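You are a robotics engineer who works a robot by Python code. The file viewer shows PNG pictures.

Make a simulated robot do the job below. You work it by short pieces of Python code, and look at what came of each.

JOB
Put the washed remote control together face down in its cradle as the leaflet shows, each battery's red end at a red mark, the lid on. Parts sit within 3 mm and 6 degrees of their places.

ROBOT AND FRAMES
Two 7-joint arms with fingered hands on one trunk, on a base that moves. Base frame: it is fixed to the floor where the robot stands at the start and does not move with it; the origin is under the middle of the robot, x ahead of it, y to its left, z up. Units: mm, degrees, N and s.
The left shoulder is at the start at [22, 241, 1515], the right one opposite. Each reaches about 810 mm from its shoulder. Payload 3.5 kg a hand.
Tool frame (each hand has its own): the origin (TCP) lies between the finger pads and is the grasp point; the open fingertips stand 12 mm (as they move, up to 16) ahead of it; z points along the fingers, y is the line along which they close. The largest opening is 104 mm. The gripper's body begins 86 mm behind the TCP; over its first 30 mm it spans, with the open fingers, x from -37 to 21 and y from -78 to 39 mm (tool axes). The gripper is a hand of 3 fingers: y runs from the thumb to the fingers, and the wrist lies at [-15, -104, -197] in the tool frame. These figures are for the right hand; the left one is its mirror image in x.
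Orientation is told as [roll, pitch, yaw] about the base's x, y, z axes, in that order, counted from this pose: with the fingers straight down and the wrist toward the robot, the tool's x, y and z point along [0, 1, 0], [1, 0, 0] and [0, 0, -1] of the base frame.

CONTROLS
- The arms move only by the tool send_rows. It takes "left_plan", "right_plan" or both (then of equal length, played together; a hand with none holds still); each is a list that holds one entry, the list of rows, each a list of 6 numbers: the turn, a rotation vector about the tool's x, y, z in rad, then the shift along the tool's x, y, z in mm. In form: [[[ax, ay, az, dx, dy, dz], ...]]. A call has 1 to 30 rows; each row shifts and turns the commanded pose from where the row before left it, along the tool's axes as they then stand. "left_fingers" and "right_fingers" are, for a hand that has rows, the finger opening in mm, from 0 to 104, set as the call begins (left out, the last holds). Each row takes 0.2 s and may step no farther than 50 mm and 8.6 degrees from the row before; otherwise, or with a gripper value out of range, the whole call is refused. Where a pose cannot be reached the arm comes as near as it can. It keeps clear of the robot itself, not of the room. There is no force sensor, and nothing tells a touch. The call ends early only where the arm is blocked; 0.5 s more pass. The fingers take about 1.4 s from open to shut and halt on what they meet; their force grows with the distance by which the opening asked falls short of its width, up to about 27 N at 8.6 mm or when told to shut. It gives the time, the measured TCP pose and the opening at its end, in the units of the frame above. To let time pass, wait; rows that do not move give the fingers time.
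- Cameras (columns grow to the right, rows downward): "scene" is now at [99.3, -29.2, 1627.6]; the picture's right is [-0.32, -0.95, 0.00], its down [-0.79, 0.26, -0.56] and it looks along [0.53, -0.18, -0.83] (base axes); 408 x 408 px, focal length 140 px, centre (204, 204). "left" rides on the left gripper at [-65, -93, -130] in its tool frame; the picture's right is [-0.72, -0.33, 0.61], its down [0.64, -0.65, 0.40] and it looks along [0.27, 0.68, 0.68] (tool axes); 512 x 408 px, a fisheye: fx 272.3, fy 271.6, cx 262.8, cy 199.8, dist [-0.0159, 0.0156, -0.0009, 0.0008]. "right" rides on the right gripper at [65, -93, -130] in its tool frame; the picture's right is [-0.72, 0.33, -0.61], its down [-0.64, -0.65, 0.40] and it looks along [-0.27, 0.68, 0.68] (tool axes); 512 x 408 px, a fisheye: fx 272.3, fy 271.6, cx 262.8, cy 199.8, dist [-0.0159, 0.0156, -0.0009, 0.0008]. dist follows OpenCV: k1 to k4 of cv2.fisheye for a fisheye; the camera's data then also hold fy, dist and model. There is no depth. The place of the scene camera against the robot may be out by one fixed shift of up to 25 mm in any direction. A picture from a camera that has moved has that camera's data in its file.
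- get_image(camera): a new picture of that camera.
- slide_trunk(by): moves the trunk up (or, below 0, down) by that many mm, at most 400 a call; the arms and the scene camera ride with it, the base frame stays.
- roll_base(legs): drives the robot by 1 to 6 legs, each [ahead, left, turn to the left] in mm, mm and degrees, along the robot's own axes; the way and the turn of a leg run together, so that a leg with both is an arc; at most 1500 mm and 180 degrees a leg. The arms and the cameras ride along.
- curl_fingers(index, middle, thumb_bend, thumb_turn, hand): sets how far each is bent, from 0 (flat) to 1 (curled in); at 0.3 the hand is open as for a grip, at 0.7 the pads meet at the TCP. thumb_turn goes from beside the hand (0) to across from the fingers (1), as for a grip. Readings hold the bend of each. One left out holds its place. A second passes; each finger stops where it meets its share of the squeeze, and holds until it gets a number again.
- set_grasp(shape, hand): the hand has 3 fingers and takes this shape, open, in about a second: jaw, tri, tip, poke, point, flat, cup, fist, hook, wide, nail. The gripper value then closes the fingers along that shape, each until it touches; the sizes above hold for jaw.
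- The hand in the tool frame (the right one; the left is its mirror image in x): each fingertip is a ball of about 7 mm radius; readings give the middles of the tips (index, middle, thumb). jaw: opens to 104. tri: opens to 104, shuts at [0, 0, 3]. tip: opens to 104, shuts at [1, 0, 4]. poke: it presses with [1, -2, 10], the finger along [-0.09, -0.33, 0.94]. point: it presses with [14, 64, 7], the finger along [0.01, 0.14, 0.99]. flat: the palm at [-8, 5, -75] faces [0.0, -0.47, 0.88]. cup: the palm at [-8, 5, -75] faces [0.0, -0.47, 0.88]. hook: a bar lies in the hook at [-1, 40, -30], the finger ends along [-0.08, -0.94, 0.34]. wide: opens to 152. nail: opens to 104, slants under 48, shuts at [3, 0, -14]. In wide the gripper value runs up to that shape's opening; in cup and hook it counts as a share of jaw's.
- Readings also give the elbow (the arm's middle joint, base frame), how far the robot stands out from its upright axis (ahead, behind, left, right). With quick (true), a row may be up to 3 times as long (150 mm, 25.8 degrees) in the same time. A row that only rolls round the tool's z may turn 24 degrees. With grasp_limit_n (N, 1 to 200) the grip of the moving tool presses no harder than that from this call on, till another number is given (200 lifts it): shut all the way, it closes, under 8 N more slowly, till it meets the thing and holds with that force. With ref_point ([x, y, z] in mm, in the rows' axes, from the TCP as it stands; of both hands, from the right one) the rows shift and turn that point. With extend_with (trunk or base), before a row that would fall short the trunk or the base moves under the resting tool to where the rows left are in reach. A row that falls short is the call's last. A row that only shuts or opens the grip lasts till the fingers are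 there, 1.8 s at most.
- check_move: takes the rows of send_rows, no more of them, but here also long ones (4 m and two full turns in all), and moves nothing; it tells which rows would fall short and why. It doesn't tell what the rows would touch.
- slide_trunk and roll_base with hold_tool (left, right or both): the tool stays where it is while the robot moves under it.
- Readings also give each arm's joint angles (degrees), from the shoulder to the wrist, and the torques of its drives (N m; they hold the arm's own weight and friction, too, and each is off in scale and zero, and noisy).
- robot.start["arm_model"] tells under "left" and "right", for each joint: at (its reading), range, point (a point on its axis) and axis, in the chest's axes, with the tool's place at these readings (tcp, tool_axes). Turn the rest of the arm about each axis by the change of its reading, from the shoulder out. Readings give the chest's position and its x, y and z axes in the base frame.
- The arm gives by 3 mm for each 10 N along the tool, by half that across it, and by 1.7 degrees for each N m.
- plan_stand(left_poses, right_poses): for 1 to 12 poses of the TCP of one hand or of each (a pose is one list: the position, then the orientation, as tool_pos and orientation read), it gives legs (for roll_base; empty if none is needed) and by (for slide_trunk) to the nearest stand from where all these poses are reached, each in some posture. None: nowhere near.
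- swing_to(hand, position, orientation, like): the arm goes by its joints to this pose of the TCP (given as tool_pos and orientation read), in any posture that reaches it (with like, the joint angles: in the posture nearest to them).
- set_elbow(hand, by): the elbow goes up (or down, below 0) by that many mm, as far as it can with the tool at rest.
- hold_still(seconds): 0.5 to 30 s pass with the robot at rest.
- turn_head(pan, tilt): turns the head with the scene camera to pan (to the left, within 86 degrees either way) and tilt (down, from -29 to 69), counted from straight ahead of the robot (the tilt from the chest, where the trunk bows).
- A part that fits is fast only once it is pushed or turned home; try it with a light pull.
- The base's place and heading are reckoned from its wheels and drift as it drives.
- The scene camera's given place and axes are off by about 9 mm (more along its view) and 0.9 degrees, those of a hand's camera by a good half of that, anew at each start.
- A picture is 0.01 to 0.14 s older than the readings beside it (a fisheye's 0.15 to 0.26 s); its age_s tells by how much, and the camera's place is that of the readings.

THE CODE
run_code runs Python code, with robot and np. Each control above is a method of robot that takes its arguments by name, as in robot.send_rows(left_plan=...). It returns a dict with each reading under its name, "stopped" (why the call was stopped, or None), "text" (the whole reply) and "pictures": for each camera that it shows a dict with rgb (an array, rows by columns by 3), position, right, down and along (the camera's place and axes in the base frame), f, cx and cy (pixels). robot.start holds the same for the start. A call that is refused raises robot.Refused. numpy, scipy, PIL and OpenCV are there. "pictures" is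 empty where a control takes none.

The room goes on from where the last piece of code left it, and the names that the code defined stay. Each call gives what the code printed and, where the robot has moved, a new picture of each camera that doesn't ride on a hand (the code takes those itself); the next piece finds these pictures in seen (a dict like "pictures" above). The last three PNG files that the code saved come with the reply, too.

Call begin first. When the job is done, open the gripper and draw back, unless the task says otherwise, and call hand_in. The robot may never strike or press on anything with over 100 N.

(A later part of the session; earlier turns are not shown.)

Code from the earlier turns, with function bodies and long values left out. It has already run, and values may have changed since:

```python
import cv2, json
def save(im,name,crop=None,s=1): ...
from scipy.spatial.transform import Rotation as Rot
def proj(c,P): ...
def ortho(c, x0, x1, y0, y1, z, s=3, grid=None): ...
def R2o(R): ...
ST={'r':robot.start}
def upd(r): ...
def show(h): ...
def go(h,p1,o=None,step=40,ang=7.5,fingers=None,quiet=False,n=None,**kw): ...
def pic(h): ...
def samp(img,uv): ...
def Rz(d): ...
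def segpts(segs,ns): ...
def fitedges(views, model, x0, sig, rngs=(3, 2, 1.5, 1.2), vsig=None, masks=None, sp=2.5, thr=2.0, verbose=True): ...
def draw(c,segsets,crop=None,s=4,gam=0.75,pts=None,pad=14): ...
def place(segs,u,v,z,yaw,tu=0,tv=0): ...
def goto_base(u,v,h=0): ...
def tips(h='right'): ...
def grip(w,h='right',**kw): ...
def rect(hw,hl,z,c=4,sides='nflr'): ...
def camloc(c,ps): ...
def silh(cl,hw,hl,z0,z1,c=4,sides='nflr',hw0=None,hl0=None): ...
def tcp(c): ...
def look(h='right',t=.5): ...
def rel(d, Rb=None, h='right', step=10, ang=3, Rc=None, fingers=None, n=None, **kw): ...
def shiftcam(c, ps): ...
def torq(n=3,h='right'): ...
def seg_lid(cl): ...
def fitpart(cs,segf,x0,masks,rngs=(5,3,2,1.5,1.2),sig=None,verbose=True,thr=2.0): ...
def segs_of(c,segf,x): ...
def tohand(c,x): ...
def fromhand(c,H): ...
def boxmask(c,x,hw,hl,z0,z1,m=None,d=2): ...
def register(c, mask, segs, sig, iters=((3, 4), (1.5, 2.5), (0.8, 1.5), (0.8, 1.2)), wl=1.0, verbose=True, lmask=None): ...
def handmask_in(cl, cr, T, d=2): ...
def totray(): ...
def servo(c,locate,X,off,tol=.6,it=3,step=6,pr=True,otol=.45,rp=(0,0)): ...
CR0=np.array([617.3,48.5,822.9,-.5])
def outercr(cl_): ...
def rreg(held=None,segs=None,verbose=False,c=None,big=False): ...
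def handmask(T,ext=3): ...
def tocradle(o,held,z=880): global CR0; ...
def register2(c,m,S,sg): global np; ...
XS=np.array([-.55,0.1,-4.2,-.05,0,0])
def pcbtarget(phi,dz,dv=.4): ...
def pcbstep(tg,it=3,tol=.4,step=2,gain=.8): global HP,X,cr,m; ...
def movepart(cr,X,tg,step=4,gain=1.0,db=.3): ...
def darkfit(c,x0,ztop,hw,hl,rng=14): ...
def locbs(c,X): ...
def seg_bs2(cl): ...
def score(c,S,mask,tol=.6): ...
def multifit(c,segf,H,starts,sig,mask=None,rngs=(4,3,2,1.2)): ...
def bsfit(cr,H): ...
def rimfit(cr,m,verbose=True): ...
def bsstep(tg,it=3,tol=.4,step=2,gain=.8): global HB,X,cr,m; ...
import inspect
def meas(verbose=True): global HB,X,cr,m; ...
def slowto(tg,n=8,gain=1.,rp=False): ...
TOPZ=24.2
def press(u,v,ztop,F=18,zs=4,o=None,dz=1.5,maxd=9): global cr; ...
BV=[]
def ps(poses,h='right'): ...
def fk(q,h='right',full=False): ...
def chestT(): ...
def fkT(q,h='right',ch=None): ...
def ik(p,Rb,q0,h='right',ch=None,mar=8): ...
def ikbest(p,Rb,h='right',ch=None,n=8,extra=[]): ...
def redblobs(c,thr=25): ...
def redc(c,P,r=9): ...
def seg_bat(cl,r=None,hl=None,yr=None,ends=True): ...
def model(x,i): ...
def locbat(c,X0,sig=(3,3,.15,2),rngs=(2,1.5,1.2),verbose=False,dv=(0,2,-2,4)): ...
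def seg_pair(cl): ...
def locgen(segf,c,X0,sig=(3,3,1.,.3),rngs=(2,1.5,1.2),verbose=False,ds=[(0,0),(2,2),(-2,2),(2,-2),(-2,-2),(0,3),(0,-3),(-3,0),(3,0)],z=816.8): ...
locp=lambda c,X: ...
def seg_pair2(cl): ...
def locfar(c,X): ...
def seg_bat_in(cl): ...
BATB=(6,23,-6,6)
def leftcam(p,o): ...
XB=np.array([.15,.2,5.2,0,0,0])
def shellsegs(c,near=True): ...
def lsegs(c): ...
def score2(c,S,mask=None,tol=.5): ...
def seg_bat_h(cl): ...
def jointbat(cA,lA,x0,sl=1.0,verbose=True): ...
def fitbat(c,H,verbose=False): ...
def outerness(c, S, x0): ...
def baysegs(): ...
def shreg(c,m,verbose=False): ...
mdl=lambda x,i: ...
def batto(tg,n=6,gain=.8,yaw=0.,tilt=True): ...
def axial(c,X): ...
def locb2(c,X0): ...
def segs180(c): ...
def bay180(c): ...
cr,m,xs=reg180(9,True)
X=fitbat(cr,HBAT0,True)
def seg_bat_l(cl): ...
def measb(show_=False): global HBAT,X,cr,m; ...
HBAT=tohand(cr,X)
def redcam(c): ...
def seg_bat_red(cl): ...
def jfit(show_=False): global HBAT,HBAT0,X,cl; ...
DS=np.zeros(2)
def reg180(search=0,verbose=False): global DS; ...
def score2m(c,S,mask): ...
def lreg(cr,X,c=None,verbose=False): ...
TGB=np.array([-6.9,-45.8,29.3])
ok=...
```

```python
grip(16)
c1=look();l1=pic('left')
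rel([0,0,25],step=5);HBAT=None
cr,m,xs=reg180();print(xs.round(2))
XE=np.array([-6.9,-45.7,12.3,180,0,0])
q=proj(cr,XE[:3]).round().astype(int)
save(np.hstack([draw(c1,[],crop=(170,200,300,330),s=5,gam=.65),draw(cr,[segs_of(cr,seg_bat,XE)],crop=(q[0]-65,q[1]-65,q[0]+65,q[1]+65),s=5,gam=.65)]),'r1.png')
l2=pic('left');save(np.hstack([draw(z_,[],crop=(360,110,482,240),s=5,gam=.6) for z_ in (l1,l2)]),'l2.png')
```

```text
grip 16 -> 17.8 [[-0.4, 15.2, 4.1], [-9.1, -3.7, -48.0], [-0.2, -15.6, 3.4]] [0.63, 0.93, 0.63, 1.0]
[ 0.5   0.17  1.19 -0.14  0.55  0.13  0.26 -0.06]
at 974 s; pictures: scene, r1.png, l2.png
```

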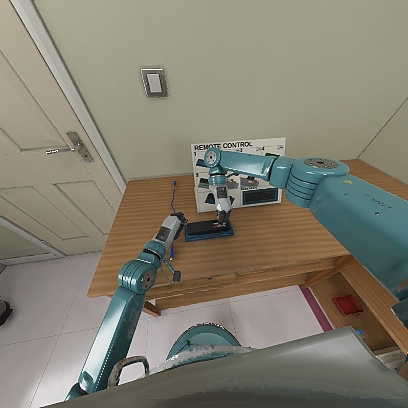

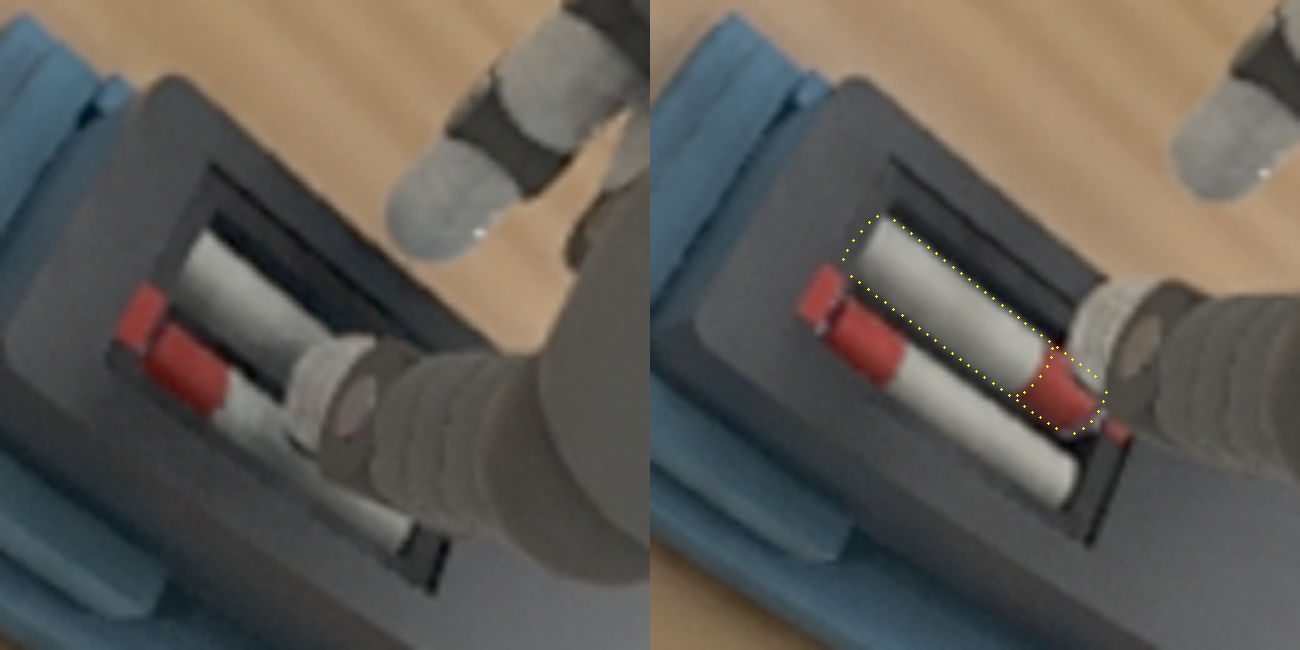

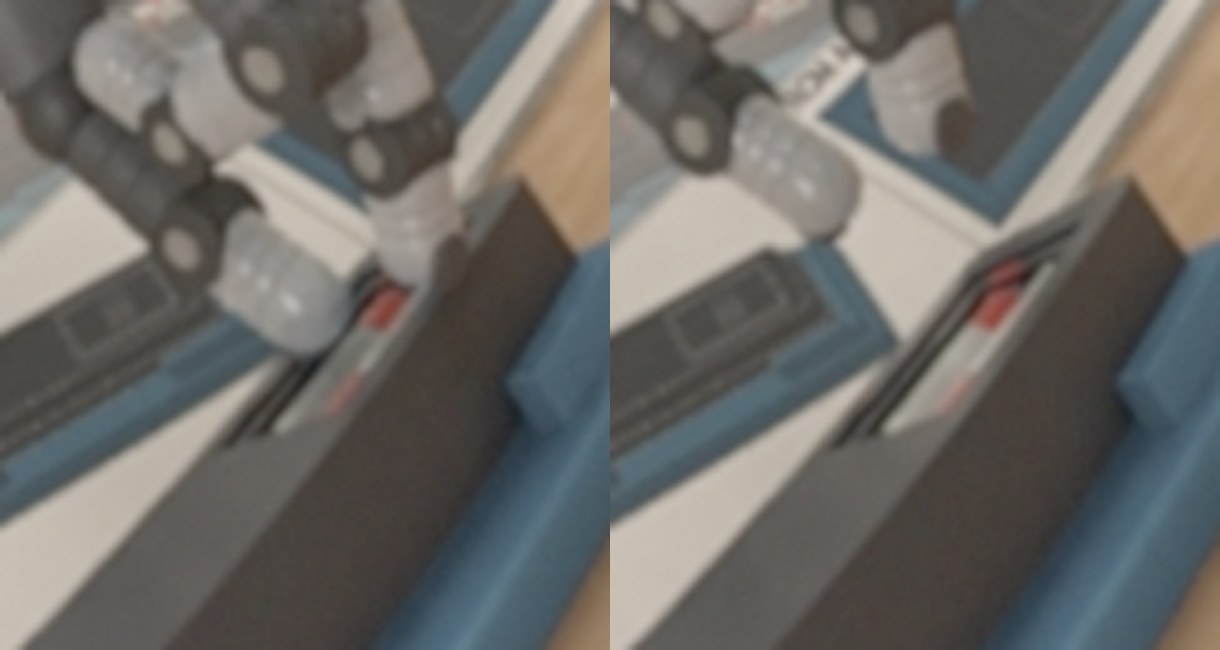

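```python
go('left',(585,385,910),(0,-50,-30),step=25)
go('right',(610,0,900),(0,0,170),step=10);go('right',(610,0,900),(0,0,90),ang=8);go('right',(610,-60,900),(0,0,0),ang=8)
goto_base(129,-40);grip(0,grasp_limit_n=200)
def recr(held=None):
    global CR0
    c=look();cc=shiftcam(c,CR0);m=handmask(tips())
    if held is not None: m=boxmask(cc,fromhand(cc,held[0]),*held[1:],m=m,d=3)
    cr,y=register2(cc,m|boxmask(cc,XS,24,85,0,TOPZ,d=0),outercr(cc['position']),np.array([.0006,.0006,.003,6,6,1.5]))
    yaw=CR0[3]-np.degrees(y[2]);new=np.r_[c['position']-Rz(yaw)@cr['position'],yaw];new[2]=(new[2]+2*822.4)/3;CR0=new;print('CR0',CR0.round(2))
go('right',(617,-50,885),(0,0,0),step=25);recr()
BV2=[]
for p,o in [((630,-60,872),(0,0,0)),((660,-100,872),(0,0,0)),((655,-130,865),(0,0,10)),((655,-50,880),(0,0,-10))]:
    go('right',p,o,step=20,quiet=True);cr,m=rreg(big=True);cr,xs=shreg(cr,m);BV2.append((cr,m));print(xs.round(2))
save(np.vstack([np.hstack([((ortho(c_,-30,30,-90,-5,17,s=7,grid=10)/255.)**.7*255) for c_,m_ in BV2[k:k+2]]) for k in (0,2)]),'bay.png')
cs=[c_ for c_,m_ in BV2]
def mdl(x,i):
    S=[]
    for k,yw in ((0,0),(1,180)):
        xx=np.r_[x[k*5:k*5+5],0];L=seg_bat(camloc(cs[i],xx));top=0 if L[0][0][2]>L[1][0][2] else 1
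        S+=place([L[top]]+L[3:7],*xx)
    return S
xb2,_=fitedges(cs,mdl,[7.2,-44.9,12.3,0,0,-6.9,-45.7,12.3,180,0],[1,1,2,2,2]*2,rngs=(2,1.5,1.2),masks=[m_ for c_,m_ in BV2],sp=1.)
save(BV2[1][0],'r1.png',(130,0,460,260),4)
```

```text
left p [584.9 385.6 911.4] o [ -0.1 -50.1 -30. ] w 0.0 q [-16.9, 55.2, -3.4, 124.7, 46.2, 2.7, -0.4] elb [ 152.  629. 1004.] t 976.5 stopped None
right p [610.3   0.9 899.9] o [ -0.5   0.1 170. ] w 17.8 q [90.8, 18.5, -90.9, 60.9, 114.9, -105.4, -125.3] elb [ 495. -170. 1130.] t 977.5 stopped None
right p [608.   -0.9 900.1] o [ 0.1  0.2 90. ] w 18.1 q [89.0, 46.3, -90.5, 96.2, 109.8, -56.6, -49.7] elb [ 426. -299. 1133.] t 980.1 stopped None
right p [611.  -59.8 898.9] o [-0.1  0.3  0.1] w 18.1 q [87.1, 54.4, -92.9, 125.4, 41.0, -74.2, 78.6] elb [ 394. -330. 1134.] t 983.0 stopped None
base [126.  -46.6  -0.1] None
grip 0 -> 0.1 [[4.5, -7.7, -1.2], [-8.4, -2.9, -56.4], [-7.0, 4.5, -1.1]] [0.74, 0.99, 0.71, 1.0]
right p [615.6 -48.8 887. ] o [-0.2  0.2 -0.2] w 0.1 q [84.6, 15.4, -91.9, 106.1, 38.5, -89.3, 91.6] elb [ 486. -343. 1100.] t 990.3 stopped None
reg [0.   0.03 0.04] [-1.29  3.37  0.18] edges 137 0.06
CR0 [613.61  42.27 822.29  -1.61]
[-1.14  0.6  -0.15 -1.22  0.14]
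[-0.86  0.69 -0.04 -0.8   0.22]
[-0.95  0.65 -0.16 -0.92  0.38]
[-0.72  0.89 -0.03 -0.68  0.28]
fit [  7.29 -44.27  13.38   0.58   0.68  -6.61 -46.64  12.79 179.1    2.32] sd [0.07 0.1  0.2  0.33 0.88 0.05 0.08 0.16 0.23 0.78] n/med [(88, 0.11), (88, 0.09), (87, 0.07), (88, 0.1)]
at 1010 s; pictures: scene, bay.png, r1.png
```

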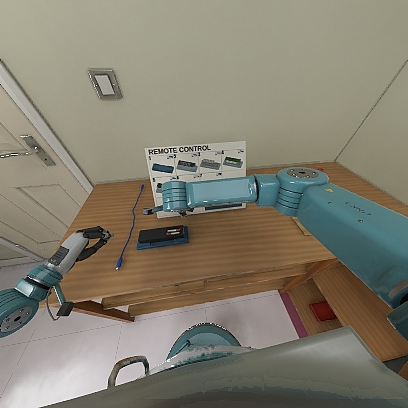

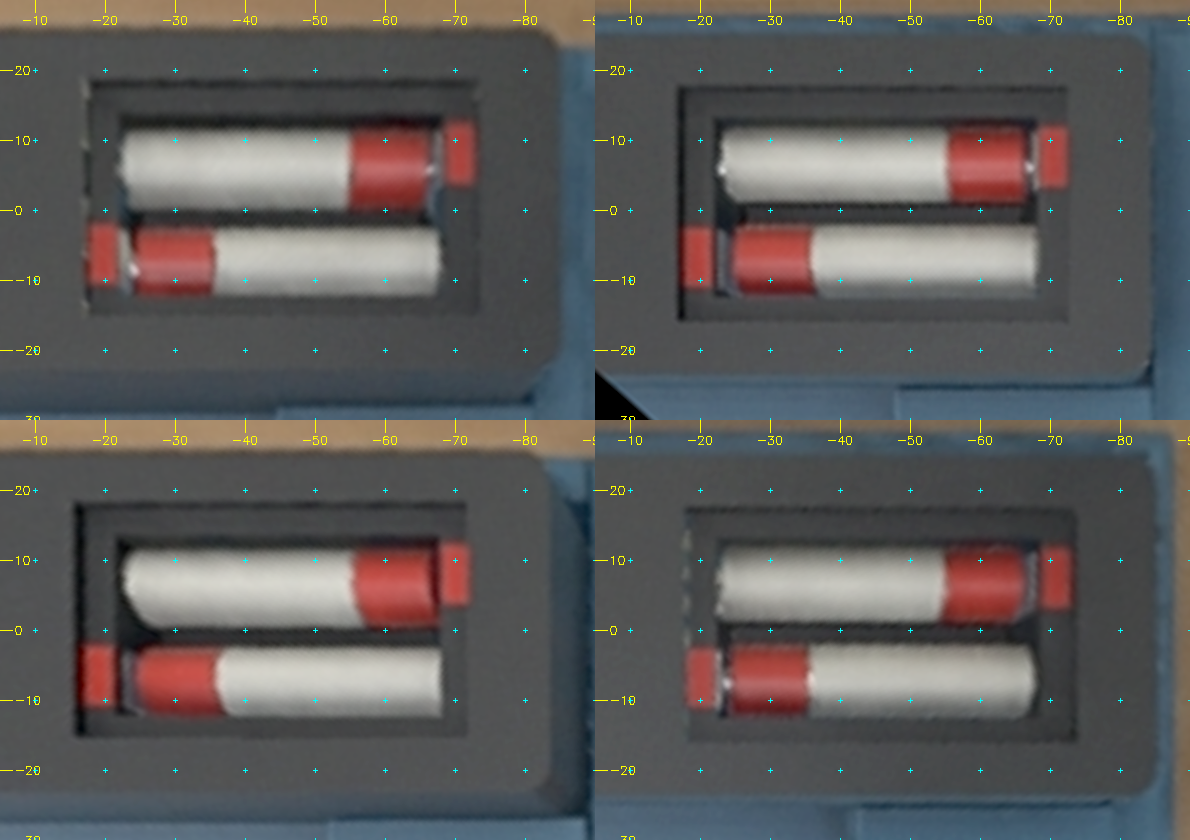

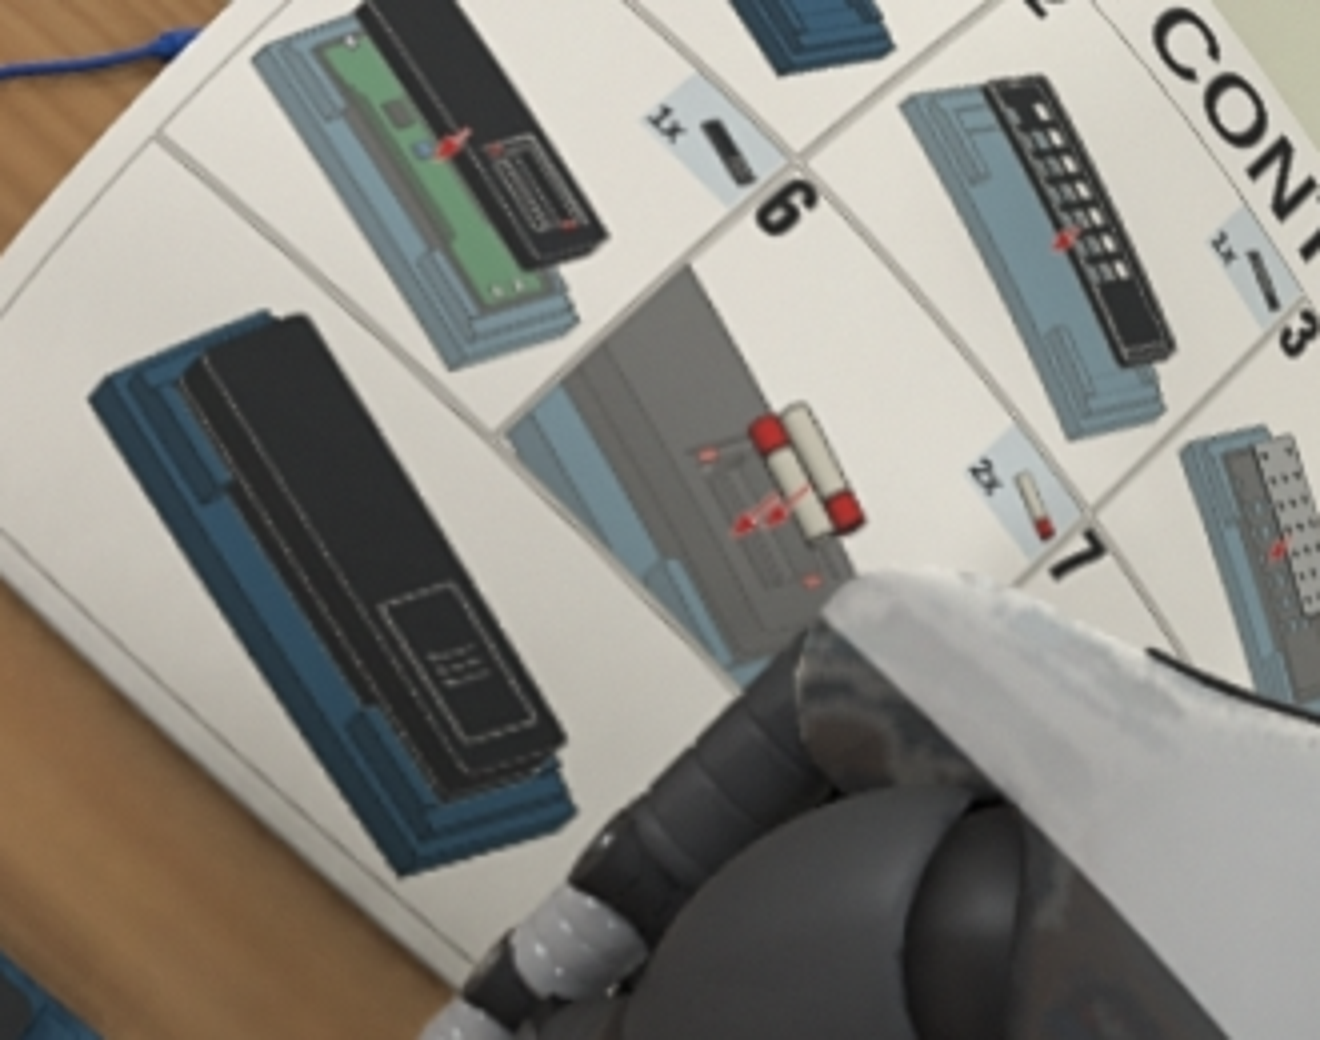

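```python
go('right',(622,-10,885),(0,0,-1.5),step=20,quiet=True)
upd(robot.set_grasp(shape='jaw',hand='right'));grip(0,grasp_limit_n=200)
press(7.4,-43,17.8,F=7,zs=4,dz=1.)
press(-6.8,-43,17.8,F=7,zs=4,dz=1.)
rel([0,0,25],step=10);cr,m=rreg(big=True);cr,xs=shreg(cr,m);print(xs.round(2))
go('right',(655,-100,872),(0,0,0),step=20,quiet=True);cr,m=rreg(big=True);cr,xs=shreg(cr,m);print(xs.round(2))
save(((ortho(cr,-30,30,-90,-5,17,s=9,grid=10)/255.)**.7*255),'bay.png')
```

```text
grip 0 -> 13.5 [[5.8, 42.0, 3.5], [-11.0, 3.1, 4.0], [0.6, -5.9, 2.3]] [0.43, 0.71, 0.73, 1.0]
press [  7.07 -41.99  25.69] [(np.float64(20.64), np.float64(0.0)), (np.float64(20.74), np.float64(0.1)), (np.float64(19.75), np.float64(0.0)), (np.float64(18.79), np.float64(0.0)), (np.float64(17.94), np.float64(-0.0)), (np.float64(17.62), np.float64(-0.1)), (np.float64(16.51), np.float64(0.2)), (np.float64(15.74), np.float64(0.1)), (np.float64(14.93), np.float64(1.2)), (np.float64(14.57), np.float64(4.2)), (np.float64(14.7), np.float64(6.4)), (np.float64(14.29), np.float64(8.1))] [[5.9, -2.8, 0.5], [-11.6, -5.1, 0.7], [-1.7, 11.6, -4.3]]
press [ -3.33 -43.26  24.05] [(np.float64(20.3), np.float64(0.1)), (np.float64(19.27), np.float64(0.1)), (np.float64(17.93), np.float64(0.1)), (np.float64(16.91), np.float64(0.2)), (np.float64(15.86), np.float64(0.0)), (np.float64(15.05), np.float64(-0.1)), (np.float64(15.19), np.float64(0.0)), (np.float64(13.93), np.float64(2.7)), (np.float64(13.13), np.float64(4.1)), (np.float64(12.95), np.float64(5.1)), (np.float64(12.65), np.float64(7.4))] [[6.0, -4.4, -0.6], [-11.4, -3.9, -0.3], [-1.7, 11.6, -4.3]]
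[-1.48  0.44 -0.01 -1.63  0.07]
[ 0.66  0.8  -0.16  1.22  0.41]
at 1062 s; pictures: scene, bay.png
```

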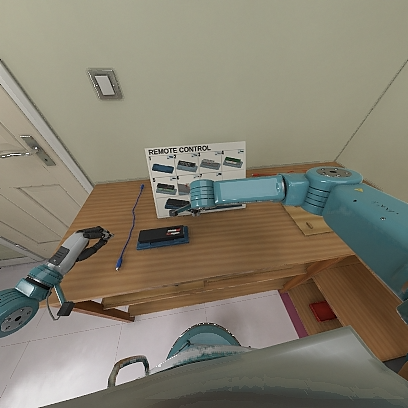

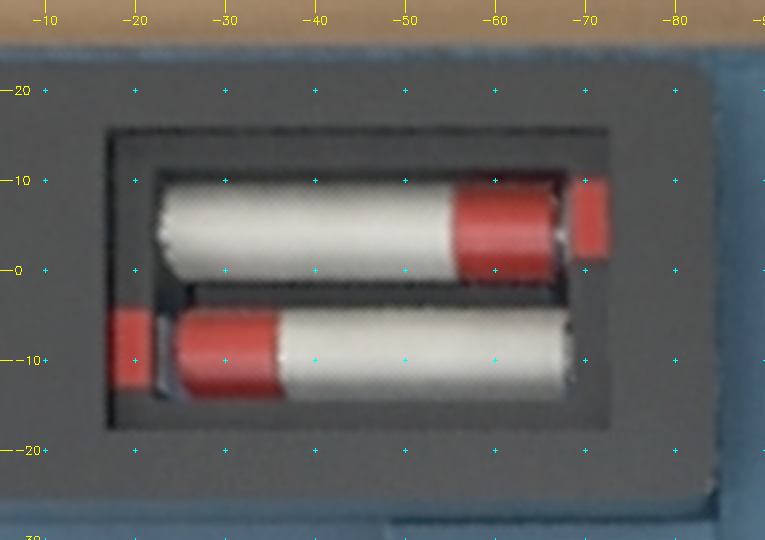

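```python
grip(60);print(tips());grip(42)
totray()
LV=[]
for p,o in [((735,-800,865),(0,0,0)),((690,-770,850),(0,-25,0)),((720,-830,860),(0,0,20))]:
    go('right',p,o,step=25);LV.append(look())
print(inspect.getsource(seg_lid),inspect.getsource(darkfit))
save(np.hstack([(ortho(c_,715,775,-810,-730,817.5,s=6,grid=10)/255.)**.55*255 for c_ in LV]),'lid.png')
ims=[]
for c_ in LV:
    q=proj(c_,np.array([743,-771,817.])).round().astype(int);ims.append(draw(c_,[],crop=(q[0]-55,q[1]-50,q[0]+55,q[1]+50),s=4.5,gam=.55))
save(np.hstack(ims),'r1.png')
```

```text
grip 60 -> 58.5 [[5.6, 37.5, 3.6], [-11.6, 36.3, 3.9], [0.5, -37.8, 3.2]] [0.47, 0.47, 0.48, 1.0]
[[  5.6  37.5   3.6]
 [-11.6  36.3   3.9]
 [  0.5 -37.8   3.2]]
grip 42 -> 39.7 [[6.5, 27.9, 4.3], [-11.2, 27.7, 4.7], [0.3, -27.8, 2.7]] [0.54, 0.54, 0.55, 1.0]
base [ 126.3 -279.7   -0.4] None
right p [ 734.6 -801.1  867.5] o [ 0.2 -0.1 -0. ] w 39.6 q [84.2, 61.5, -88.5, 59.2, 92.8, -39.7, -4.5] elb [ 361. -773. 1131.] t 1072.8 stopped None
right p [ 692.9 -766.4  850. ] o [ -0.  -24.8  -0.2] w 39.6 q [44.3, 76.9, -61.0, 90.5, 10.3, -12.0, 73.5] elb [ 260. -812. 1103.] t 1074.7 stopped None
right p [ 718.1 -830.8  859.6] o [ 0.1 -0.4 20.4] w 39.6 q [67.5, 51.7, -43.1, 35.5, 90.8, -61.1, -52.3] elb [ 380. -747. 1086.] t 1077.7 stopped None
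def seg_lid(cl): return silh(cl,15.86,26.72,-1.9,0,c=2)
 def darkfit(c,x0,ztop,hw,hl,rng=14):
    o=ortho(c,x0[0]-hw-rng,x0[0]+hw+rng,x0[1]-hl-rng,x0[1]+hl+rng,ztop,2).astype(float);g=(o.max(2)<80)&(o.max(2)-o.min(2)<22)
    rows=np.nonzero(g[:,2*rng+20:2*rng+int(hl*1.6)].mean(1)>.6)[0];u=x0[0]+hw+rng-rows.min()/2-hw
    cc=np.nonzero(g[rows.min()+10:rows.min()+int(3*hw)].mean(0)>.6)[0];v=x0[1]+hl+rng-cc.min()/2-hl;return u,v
at 1078 s; pictures: scene, lid.png, r1.png
```

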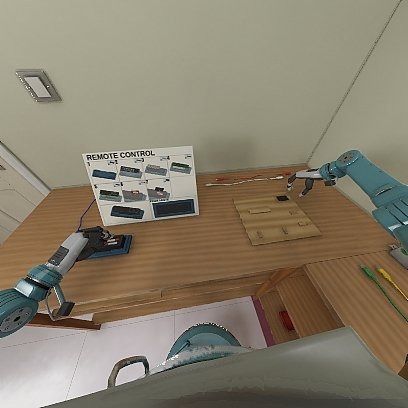

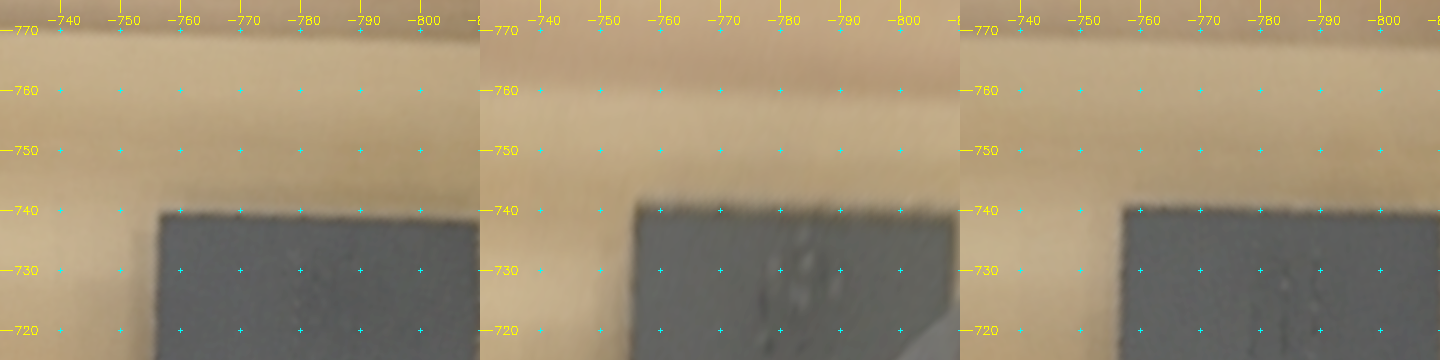

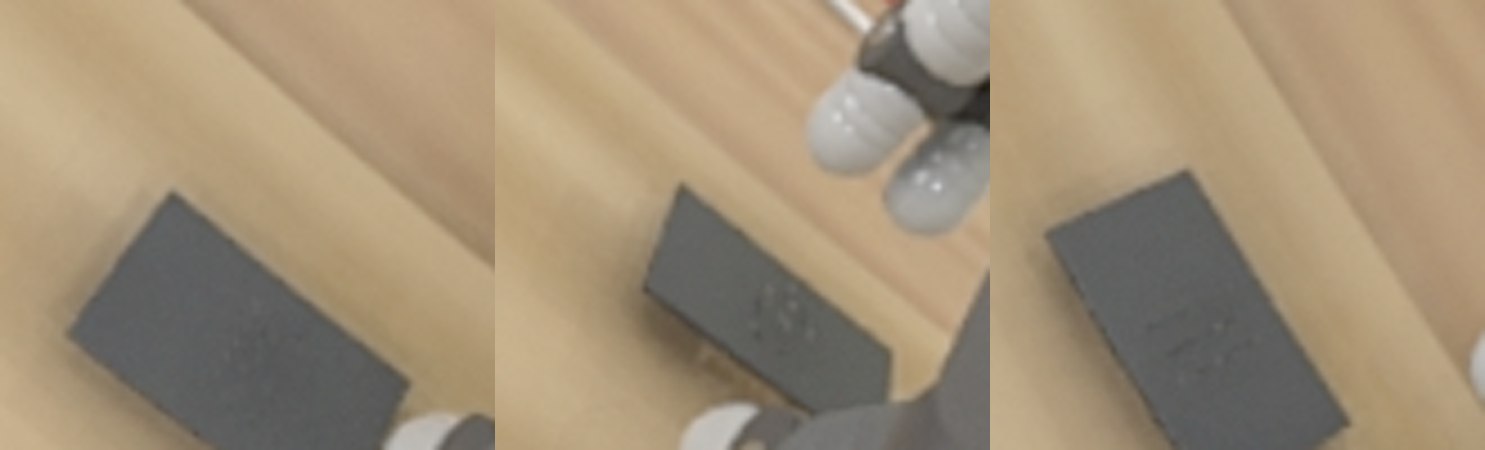

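```python
mk=handmask(tips(),1)
xs0=np.array([724,-783,817.0,-1.3])
def mdl(x,i): return place(silh(camloc(LV[i],xs0),x[4],x[5],-x[6],0,c=2),*x[:4])
xl2,vs=fitedges(LV,mdl,np.r_[xs0,15.86,26.72,1.9],[4,4,2,2,.5,.5,.5],rngs=(5,3,2,1.2),masks=[mk]*3,vsig=(.0005,.8),sp=1.5)
ims=[]
for i,c_ in enumerate(vs):
    q=proj(c_,xl2[:3]).round().astype(int);ims.append(draw(c_,[mdl(xl2,i)],crop=(q[0]-50,q[1]-45,q[0]+50,q[1]+45),s=5,gam=.55))
save(np.hstack(ims),'r1.png')
save((ortho(vs[1],690,750,-820,-745,808.2,s=10,grid=10)/255.)**.55*255,'lid.png');print(vs[1]['position'])
```

```text
fit [ 723.8  -783.06  817.56   -1.46   15.98   26.9     1.36] sd [0.83 0.51 1.   0.08 0.12 0.17 0.19] n/med [(92, 0.04), (65, 0.08), (100, 0.08)]
[ 556.32119178 -703.56528799  932.73007986]
at 1078 s; pictures: r1.png, lid.png
```

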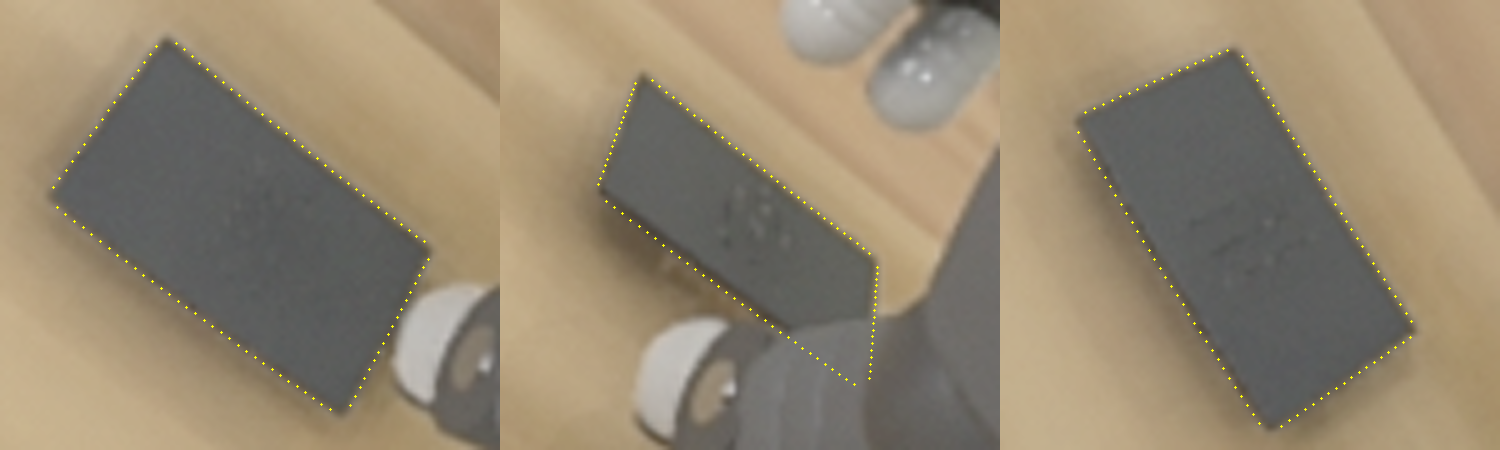

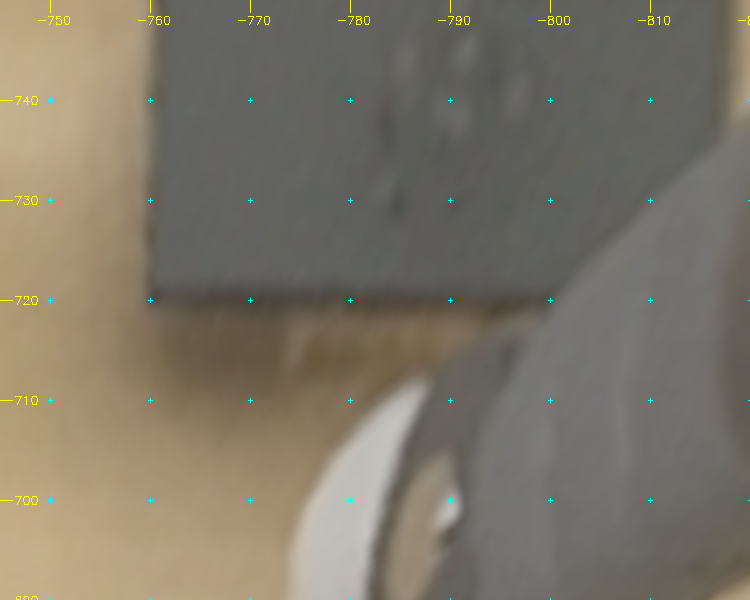

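```python
def seg_lid(cl): return silh(cl,15.95,26.85,-1.6,0,c=2)
def loclid(c,X0):
    mk=handmask(tips(),1);x0=np.r_[X0[:2],817.5,-1.45];L=seg_lid(camloc(c,x0));g=np.arange(-4,4.1,.8)
    b=max(((score2m(c,place(L,x0[0]+a,x0[1]+b_,x0[2],x0[3]),mk),a,b_) for a in g for b_ in g));x0[:2]+=b[1:]
    x=fitpart(c,seg_lid,x0,mk,rngs=(2,1.5,1.2),sig=[2,2,.6,.4],verbose=False);print('   lid',x.round(2));return x
XL=xl2[:4].copy()
go('right',[724,-790,850],[0,-1.5,-1.4],step=15)
c=look();XL=loclid(c,XL)
c,XL=servo(c,loclid,XL,[0,-7,15,0],it=1,step=6,rp=(0,-1.5))
c,XL=servo(c,loclid,XL,[0,-7,6.5,0],it=2,step=3,rp=(0,-1.5))
T0=torq(2);print(T0,tips())
save(draw(c,[segs_of(c,seg_lid,XL)],s=6,pad=30),'r1.png')
```

```text
right p [ 726.3 -791.3  850.5] o [-0.1 -1.5 -1.3] w 39.6 q [57.7, 59.5, -48.8, 65.7, 70.0, -47.3, 0.7] elb [ 340. -770. 1073.] t 1079.4 stopped None
   lid [ 724.37 -783.36  816.77   -1.49]
   lid [ 724.69 -783.46  817.24   -1.48]
  err [-1.16 -0.69 -1.58] [-0.   -0.08 -0.24] tq [10.23, 6.56, 4.79, 1.19, 0.02, 0.46, 0.21]
   lid [ 724.55 -782.81  816.2    -1.51]
  err [-0.86 -0.13 -0.32] [0.02 0.04 0.28] tq [10.26, 6.49, 4.71, 1.27, 0.04, 0.45, 0.23]
   lid [ 724.09 -782.33  817.2    -1.41]
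  err [0.21 0.04 0.93] [ 0.14 -0.03 -0.29] tq [9.77, 7.06, 4.68, 1.19, 0.02, 0.47, 0.2]
[10.105  6.65   4.705  1.215  0.015  0.47   0.2  ] [[  6.5  27.9   4.3]
 [-11.2  27.7   4.7]
 [  0.3 -27.8   2.7]]
at 1085 s; pictures: scene, r1.png
```

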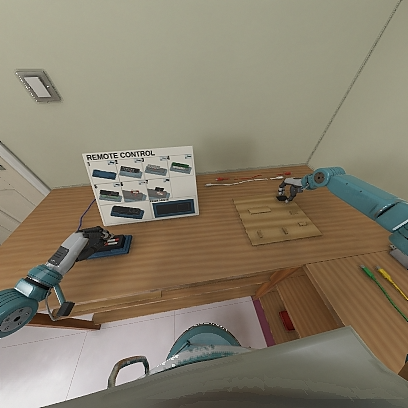

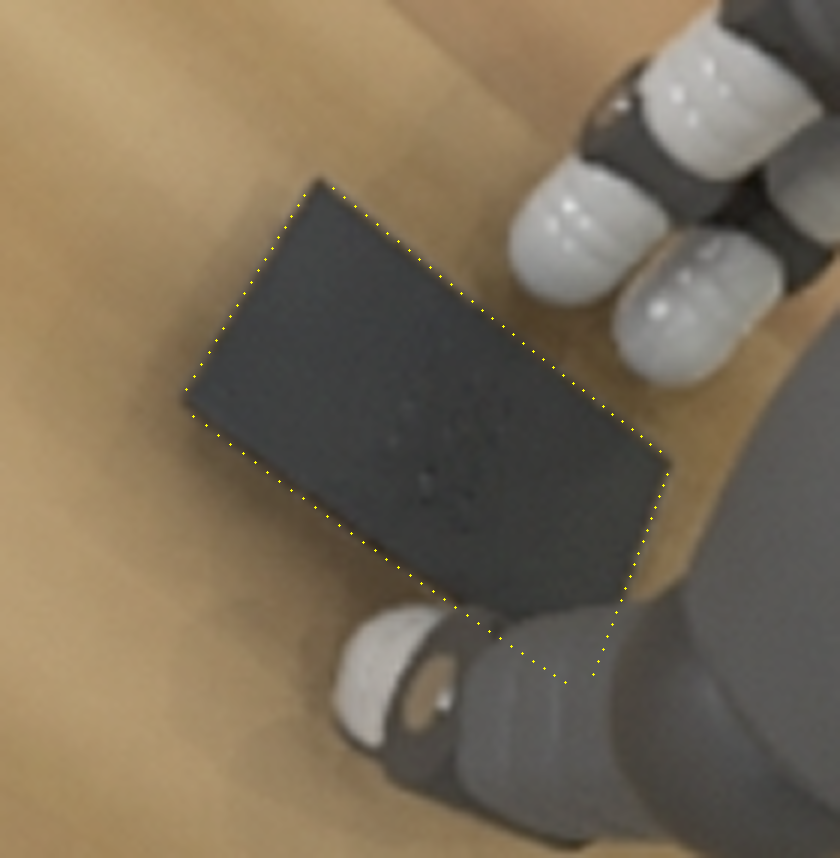

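```python
e=tcp(c)[0]-XL[:3]
for k in range(7):
    rel([-(e[0]-0.1)*.5,0,-np.clip((e[2]-2.8)*.7,.4,2)],n=3);c=look();XL=loclid(c,XL);e=tcp(c)[0]-XL[:3];tq=np.array(ST['r']['right_joint torques']);print(e.round(2),(tq-T0).round(2),tips()[:,2])
    if e[2]<3.2 or tq[2]-T0[2]<-.35: break
PREL=c
if 1.9<e[2]<3.8 and abs(e[0])<1.3:
    grip(22,grasp_limit_n=3);c1=look()
    save(np.hstack([draw(q,[segs_of(PREL,seg_lid,XL)],crop=(170,200,310,340),s=5) for q in (PREL,c1)]),'r1.png')
```

```text
lid [ 724.38 -783.08  816.93   -1.39]
[ 0.06 -7.22  4.08] [ 0.15  0.15 -0.03  0.08  0.01 -0.02  0.01] [4.3 4.7 2.7]
   lid [ 723.99 -783.83  817.02   -1.4 ]
[ 1.02 -6.98  3.37] [-0.8  -0.42 -0.8  -0.42 -0.1  -0.2  -0.03] [4.3 4.7 2.7]
grip 22 -> 27.8 [[6.4, 19.7, 3.7], [-10.5, 21.9, 3.7], [-0.1, -22.2, 3.5]] [0.6, 0.59, 0.59, 1.0]
at 1090 s; pictures: scene, r1.png
```

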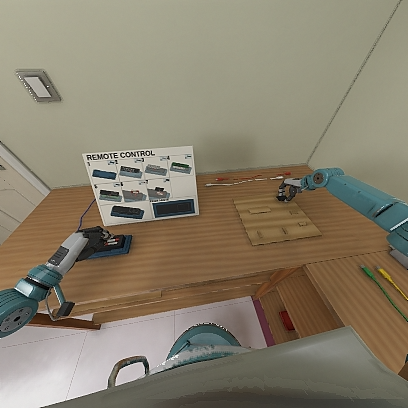

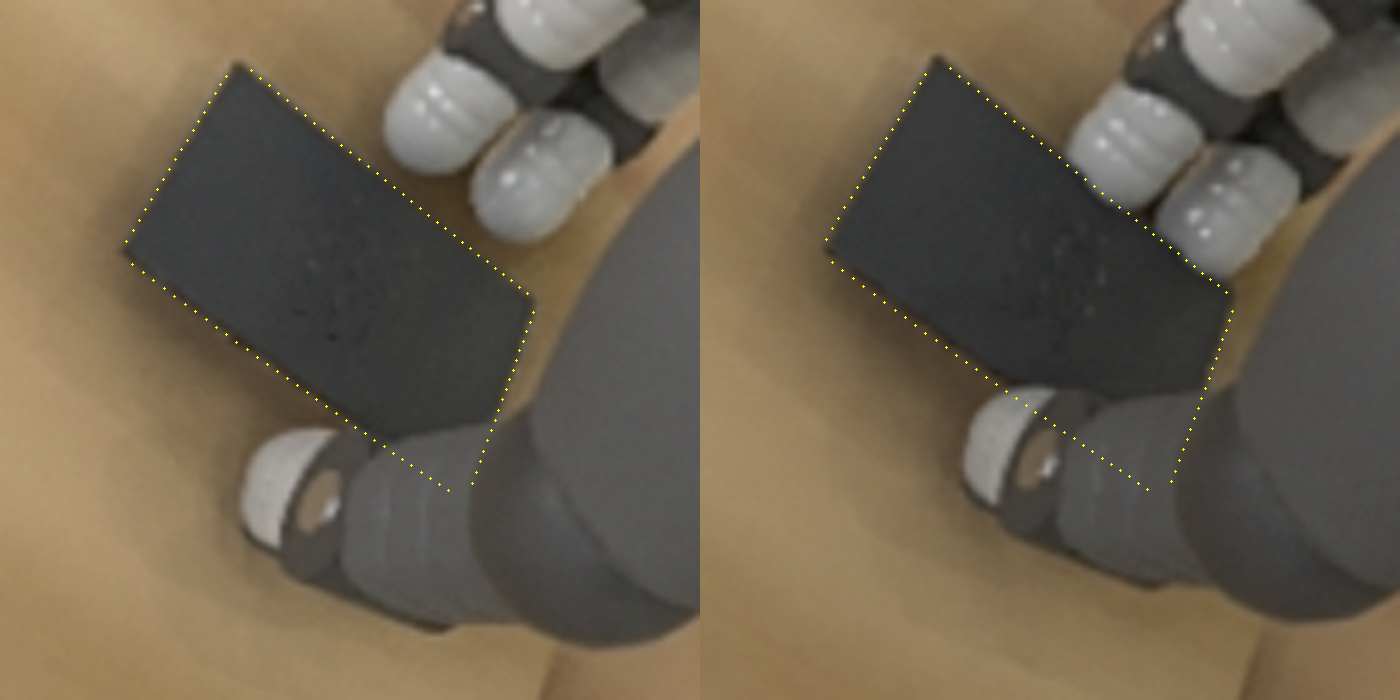

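```python
HL=tohand(PREL,np.r_[XL,0,0]);print(HL[0])
rel([0,0,6],step=1.5);print(tips(),ST['r']['right_width']);c1=look()
rel([0,0,30],step=5);c=look();print(tips(),ST['r']['right_width'])
def lidmask():
    return handmask(tips(),1)
XH=fitpart(c,seg_lid,fromhand(c,HL),lidmask(),rngs=(3,2,1.2),sig=[1,1,.7,2,2,2]);HL=tohand(c,XH);print(HL[0].round(2))
save(np.hstack([draw(c1,[],crop=(170,200,310,340),s=5),draw(c,[segs_of(c,seg_lid,XH)],crop=(170,200,310,340),s=5)]),'r1.png')
```

```text
[ 6.94162944 -1.32285411  3.34163899]
[[  6.4  19.7   3.7]
 [-10.5  21.9   3.7]
 [ -0.1 -22.2   3.5]] 27.3
[[  5.5  21.7   4.3]
 [-10.5  21.9   3.7]
 [  0.4 -23.2   3.3]] 26.7
fit [ 723.84 -781.75  852.14   -1.22   -2.01    1.31] sd [0.4  0.16 0.62 0.38 0.73 0.51] n/med [(28, 0.05)]
[ 7.55 -0.54  3.34]
at 1094 s; pictures: scene, r1.png
```

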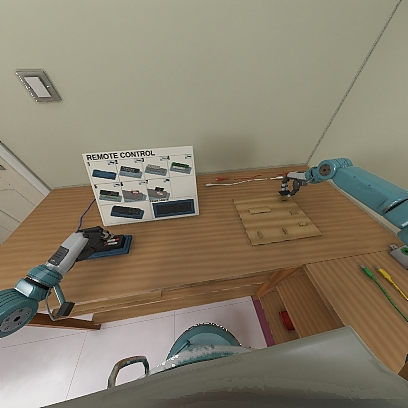

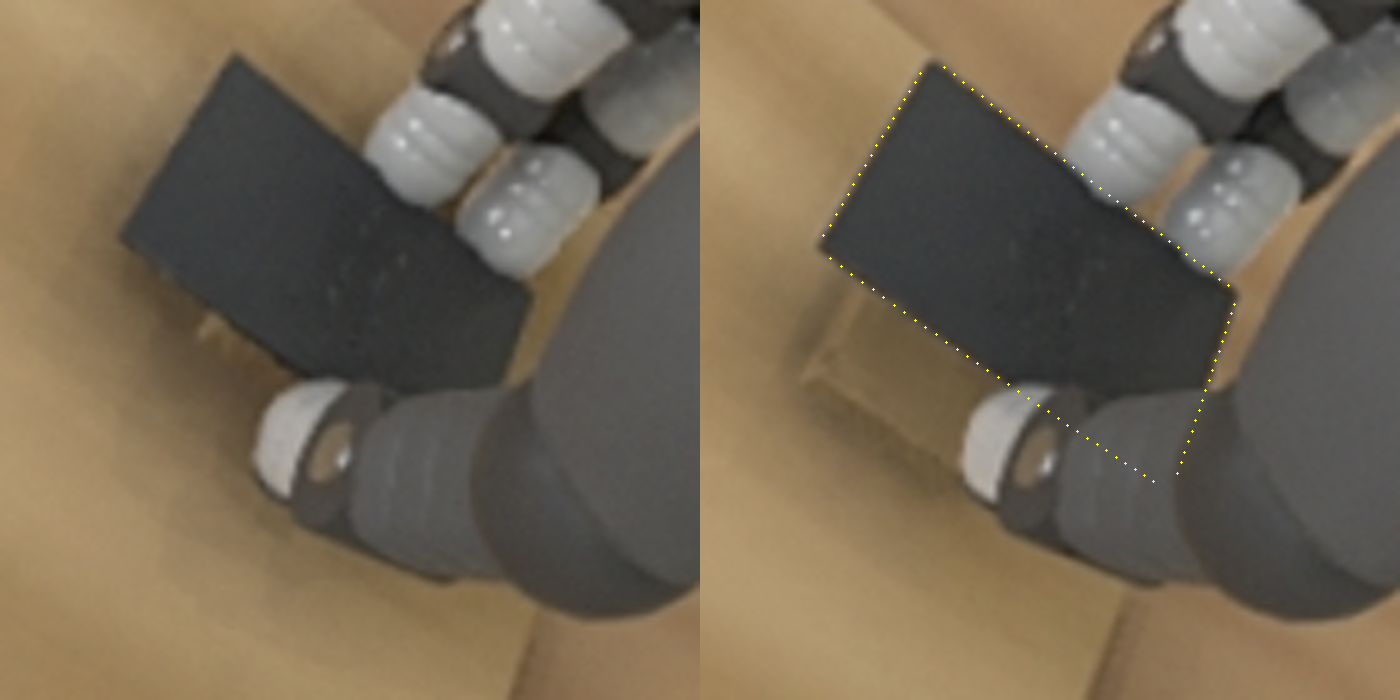

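```python
LB=(17,28,-3,2)
go('right',[660,-600,872],[0,-1.5,-1.4],step=15,quiet=True)
cr,m=tocradle([0,-1.5,-1.4],(HL,*LB),z=875)
print(tips(),ST['r']['right_width'])
Rl=Rz(CR0[3])@Rot.from_euler('x',-17,degrees=True).as_matrix();Rb=Rl@HL[1].T;print(R2o(Rb))
go('right',[640,-110,872],Rb,step=10,ang=3)
go('left',(615,135,888),(0,-50,-25),step=15)
cr,m=rreg((HL,*LB),big=True,verbose=True)
def lidm(c):
    # thumb and fingertips only
    return handmask(tips(),0)
XH=fitpart(cr,seg_lid,fromhand(cr,HL),lidm(cr),rngs=(3,2,1.2),sig=[1,1,.7,2,2,2]);HL=tohand(cr,XH);print(HL[0].round(2),tips())
save(draw(cr,[segs_of(cr,seg_lid,XH)],crop=(170,200,310,340),s=6),'r1.png');save(cr,'r0.png',None,2)
```

```text
base [125.2 -37.9  -0.6] None
right p [619.3 -51.7 875.7] o [ 0.2 -1.5 -1.3] w 26.7 q [59.7, 14.0, -68.0, 108.3, 16.8, -99.9, 71.5] elb [ 441. -325.  993.] t 1103.2 stopped None
reg [0.   0.05 0.37] [-0.84  1.99  0.01] edges 132 0.07
CR0 [614.57  39.72 822.36  -1.97]
reg [0.01 0.08 0.01] [ 0.07 -0.04  0.22] leaf 15603 0.005 edges 134 0.07
[[  5.5  21.7   4.3]
 [-10.5  21.9   3.7]
 [  0.4 -23.2   3.3]] 26.7
[-14.94856639  -2.90186464  -1.73142569]
right p [ 638.5 -110.8  871.8] o [-15.   -2.7  -1.8] w 26.7 q [63.8, 15.8, -72.2, 104.6, 14.8, -106.1, 64.4] elb [ 448. -336. 1007.] t 1105.7 stopped None
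left p [613.4 133.9 884.9] o [  0.1 -50.  -25.4] w 0.0 q [-6.2, 28.1, -9.7, 123.1, 32.6, -13.9, -8.2] elb [163. 345. 904.] t 1107.2 stopped None
reg [ 0.   -0.   -0.01] [ 1.57  0.45 -0.55] leaf 15155 0.007 edges 55 0.06
fit [  29.73 -143.06   43.18    0.03  -17.15    0.64] sd [0.43 0.31 0.58 0.42 0.64 0.49] n/med [(30, 0.06)]
[ 7.48 -0.54  3.38] [[  5.5  21.7   4.3]
 [-10.5  21.9   3.7]
 [  0.4 -23.2   3.3]]
at 1108 s; pictures: scene, r1.png, r0.png
```

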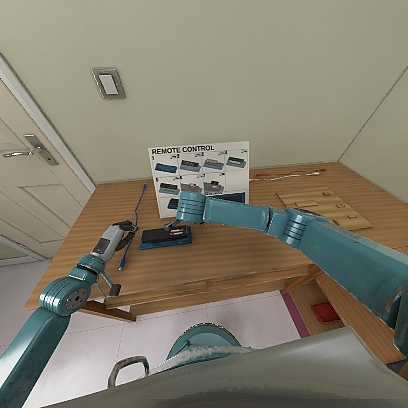

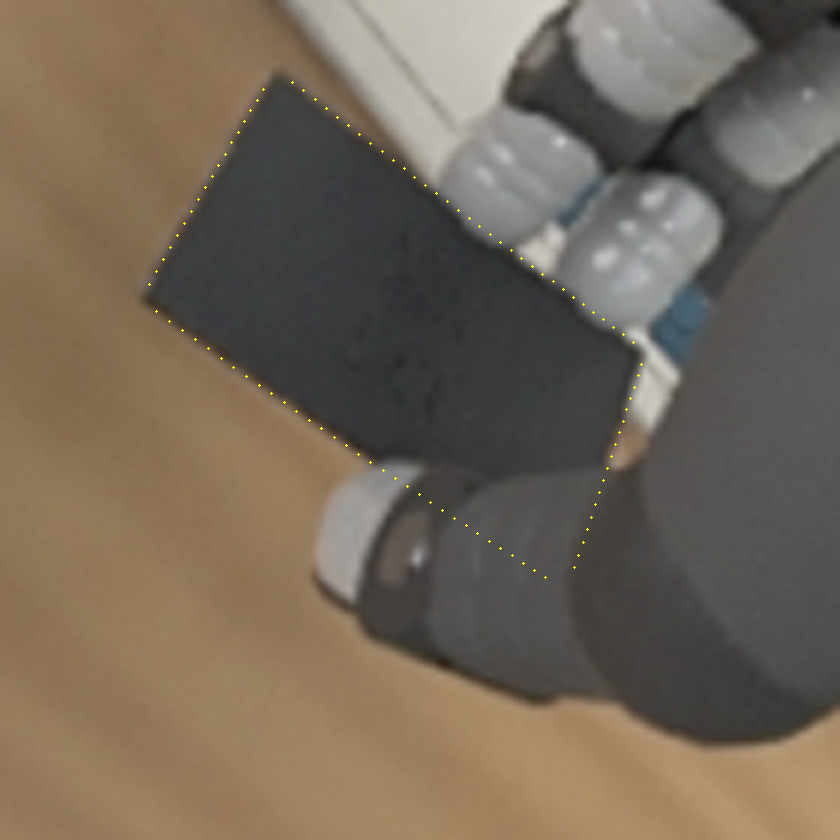

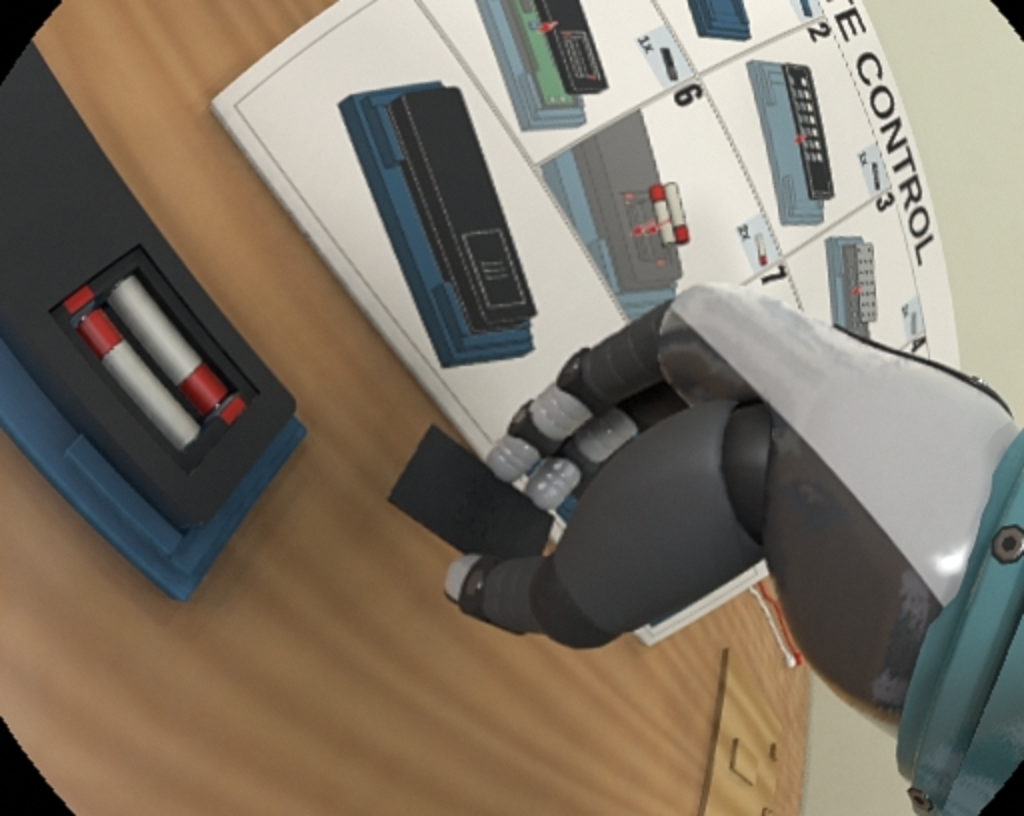

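```python
upd(robot.roll_base(legs=[[0,70,0]],hold_tool='both'));upd(robot.set_elbow(hand='right',by=50));show('right');show('left');print(tips())
cs=[c_ for c_,m_ in BV]
def mdl(x,i):
    cp_=cs[i]['position'];S=place(rect(x[2],x[3],0,2),x[0],x[1],x[4],0)
    return S
xr,_=fitedges(cs,mdl,[.3,-45.3,16.5,27.35,20.2],[1,1,1,1,.5],rngs=(1.,1.,.8),sp=1.,thr=1.)
ims=[]
for c_ in cs:
    im=ortho(c_,-21,21,-78,-13,20.2,s=10,grid=None);im=(np.clip(im/255.*2.2,0,1)*255).astype(np.uint8)
    for uu in (xr[0]-xr[2],xr[0]+xr[2]):
        for vv in np.arange(-75,-15,3): cv2.circle(im,(int((-13-vv)*10),int((21-uu)*10)),1,(255,255,0),-1)
    for vv in (xr[1]-xr[3],xr[1]+xr[3]):
        for uu in np.arange(-18,19,3): cv2.circle(im,(int((-13-vv)*10),int((21-uu)*10)),1,(255,255,0),-1)
    ims.append(im)
save(np.vstack([np.hstack(ims[:2]),np.hstack(ims[2:])]),'bay.png')
```

```text
right p [ 639.  -109.8  870.6] o [-15.   -2.8  -1.8] w 26.7 q [75.0, 31.1, -84.8, 112.9, 26.6, -97.5, 74.0] elb [ 455. -343. 1065.] t 1110.9 stopped None
left p [615.6 137.9 884.3] o [  0.1 -50.  -25.3] w 0.0 q [-4.3, 13.6, -15.0, 123.2, 22.0, -20.0, -11.8] elb [169. 338. 878.] t 1110.9 stopped None
[[  5.5  21.7   4.3]
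 [-10.5  21.9   3.7]
 [  0.4 -23.2   3.3]]
fit [  0.55 -45.03  16.65  27.51  19.48] sd [0.03 0.03 0.01 0.02 0.07] n/med [(155, 0.2), (158, 0.18), (158, 0.14), (143, 0.09)]
at 1111 s; pictures: scene, bay.png
```

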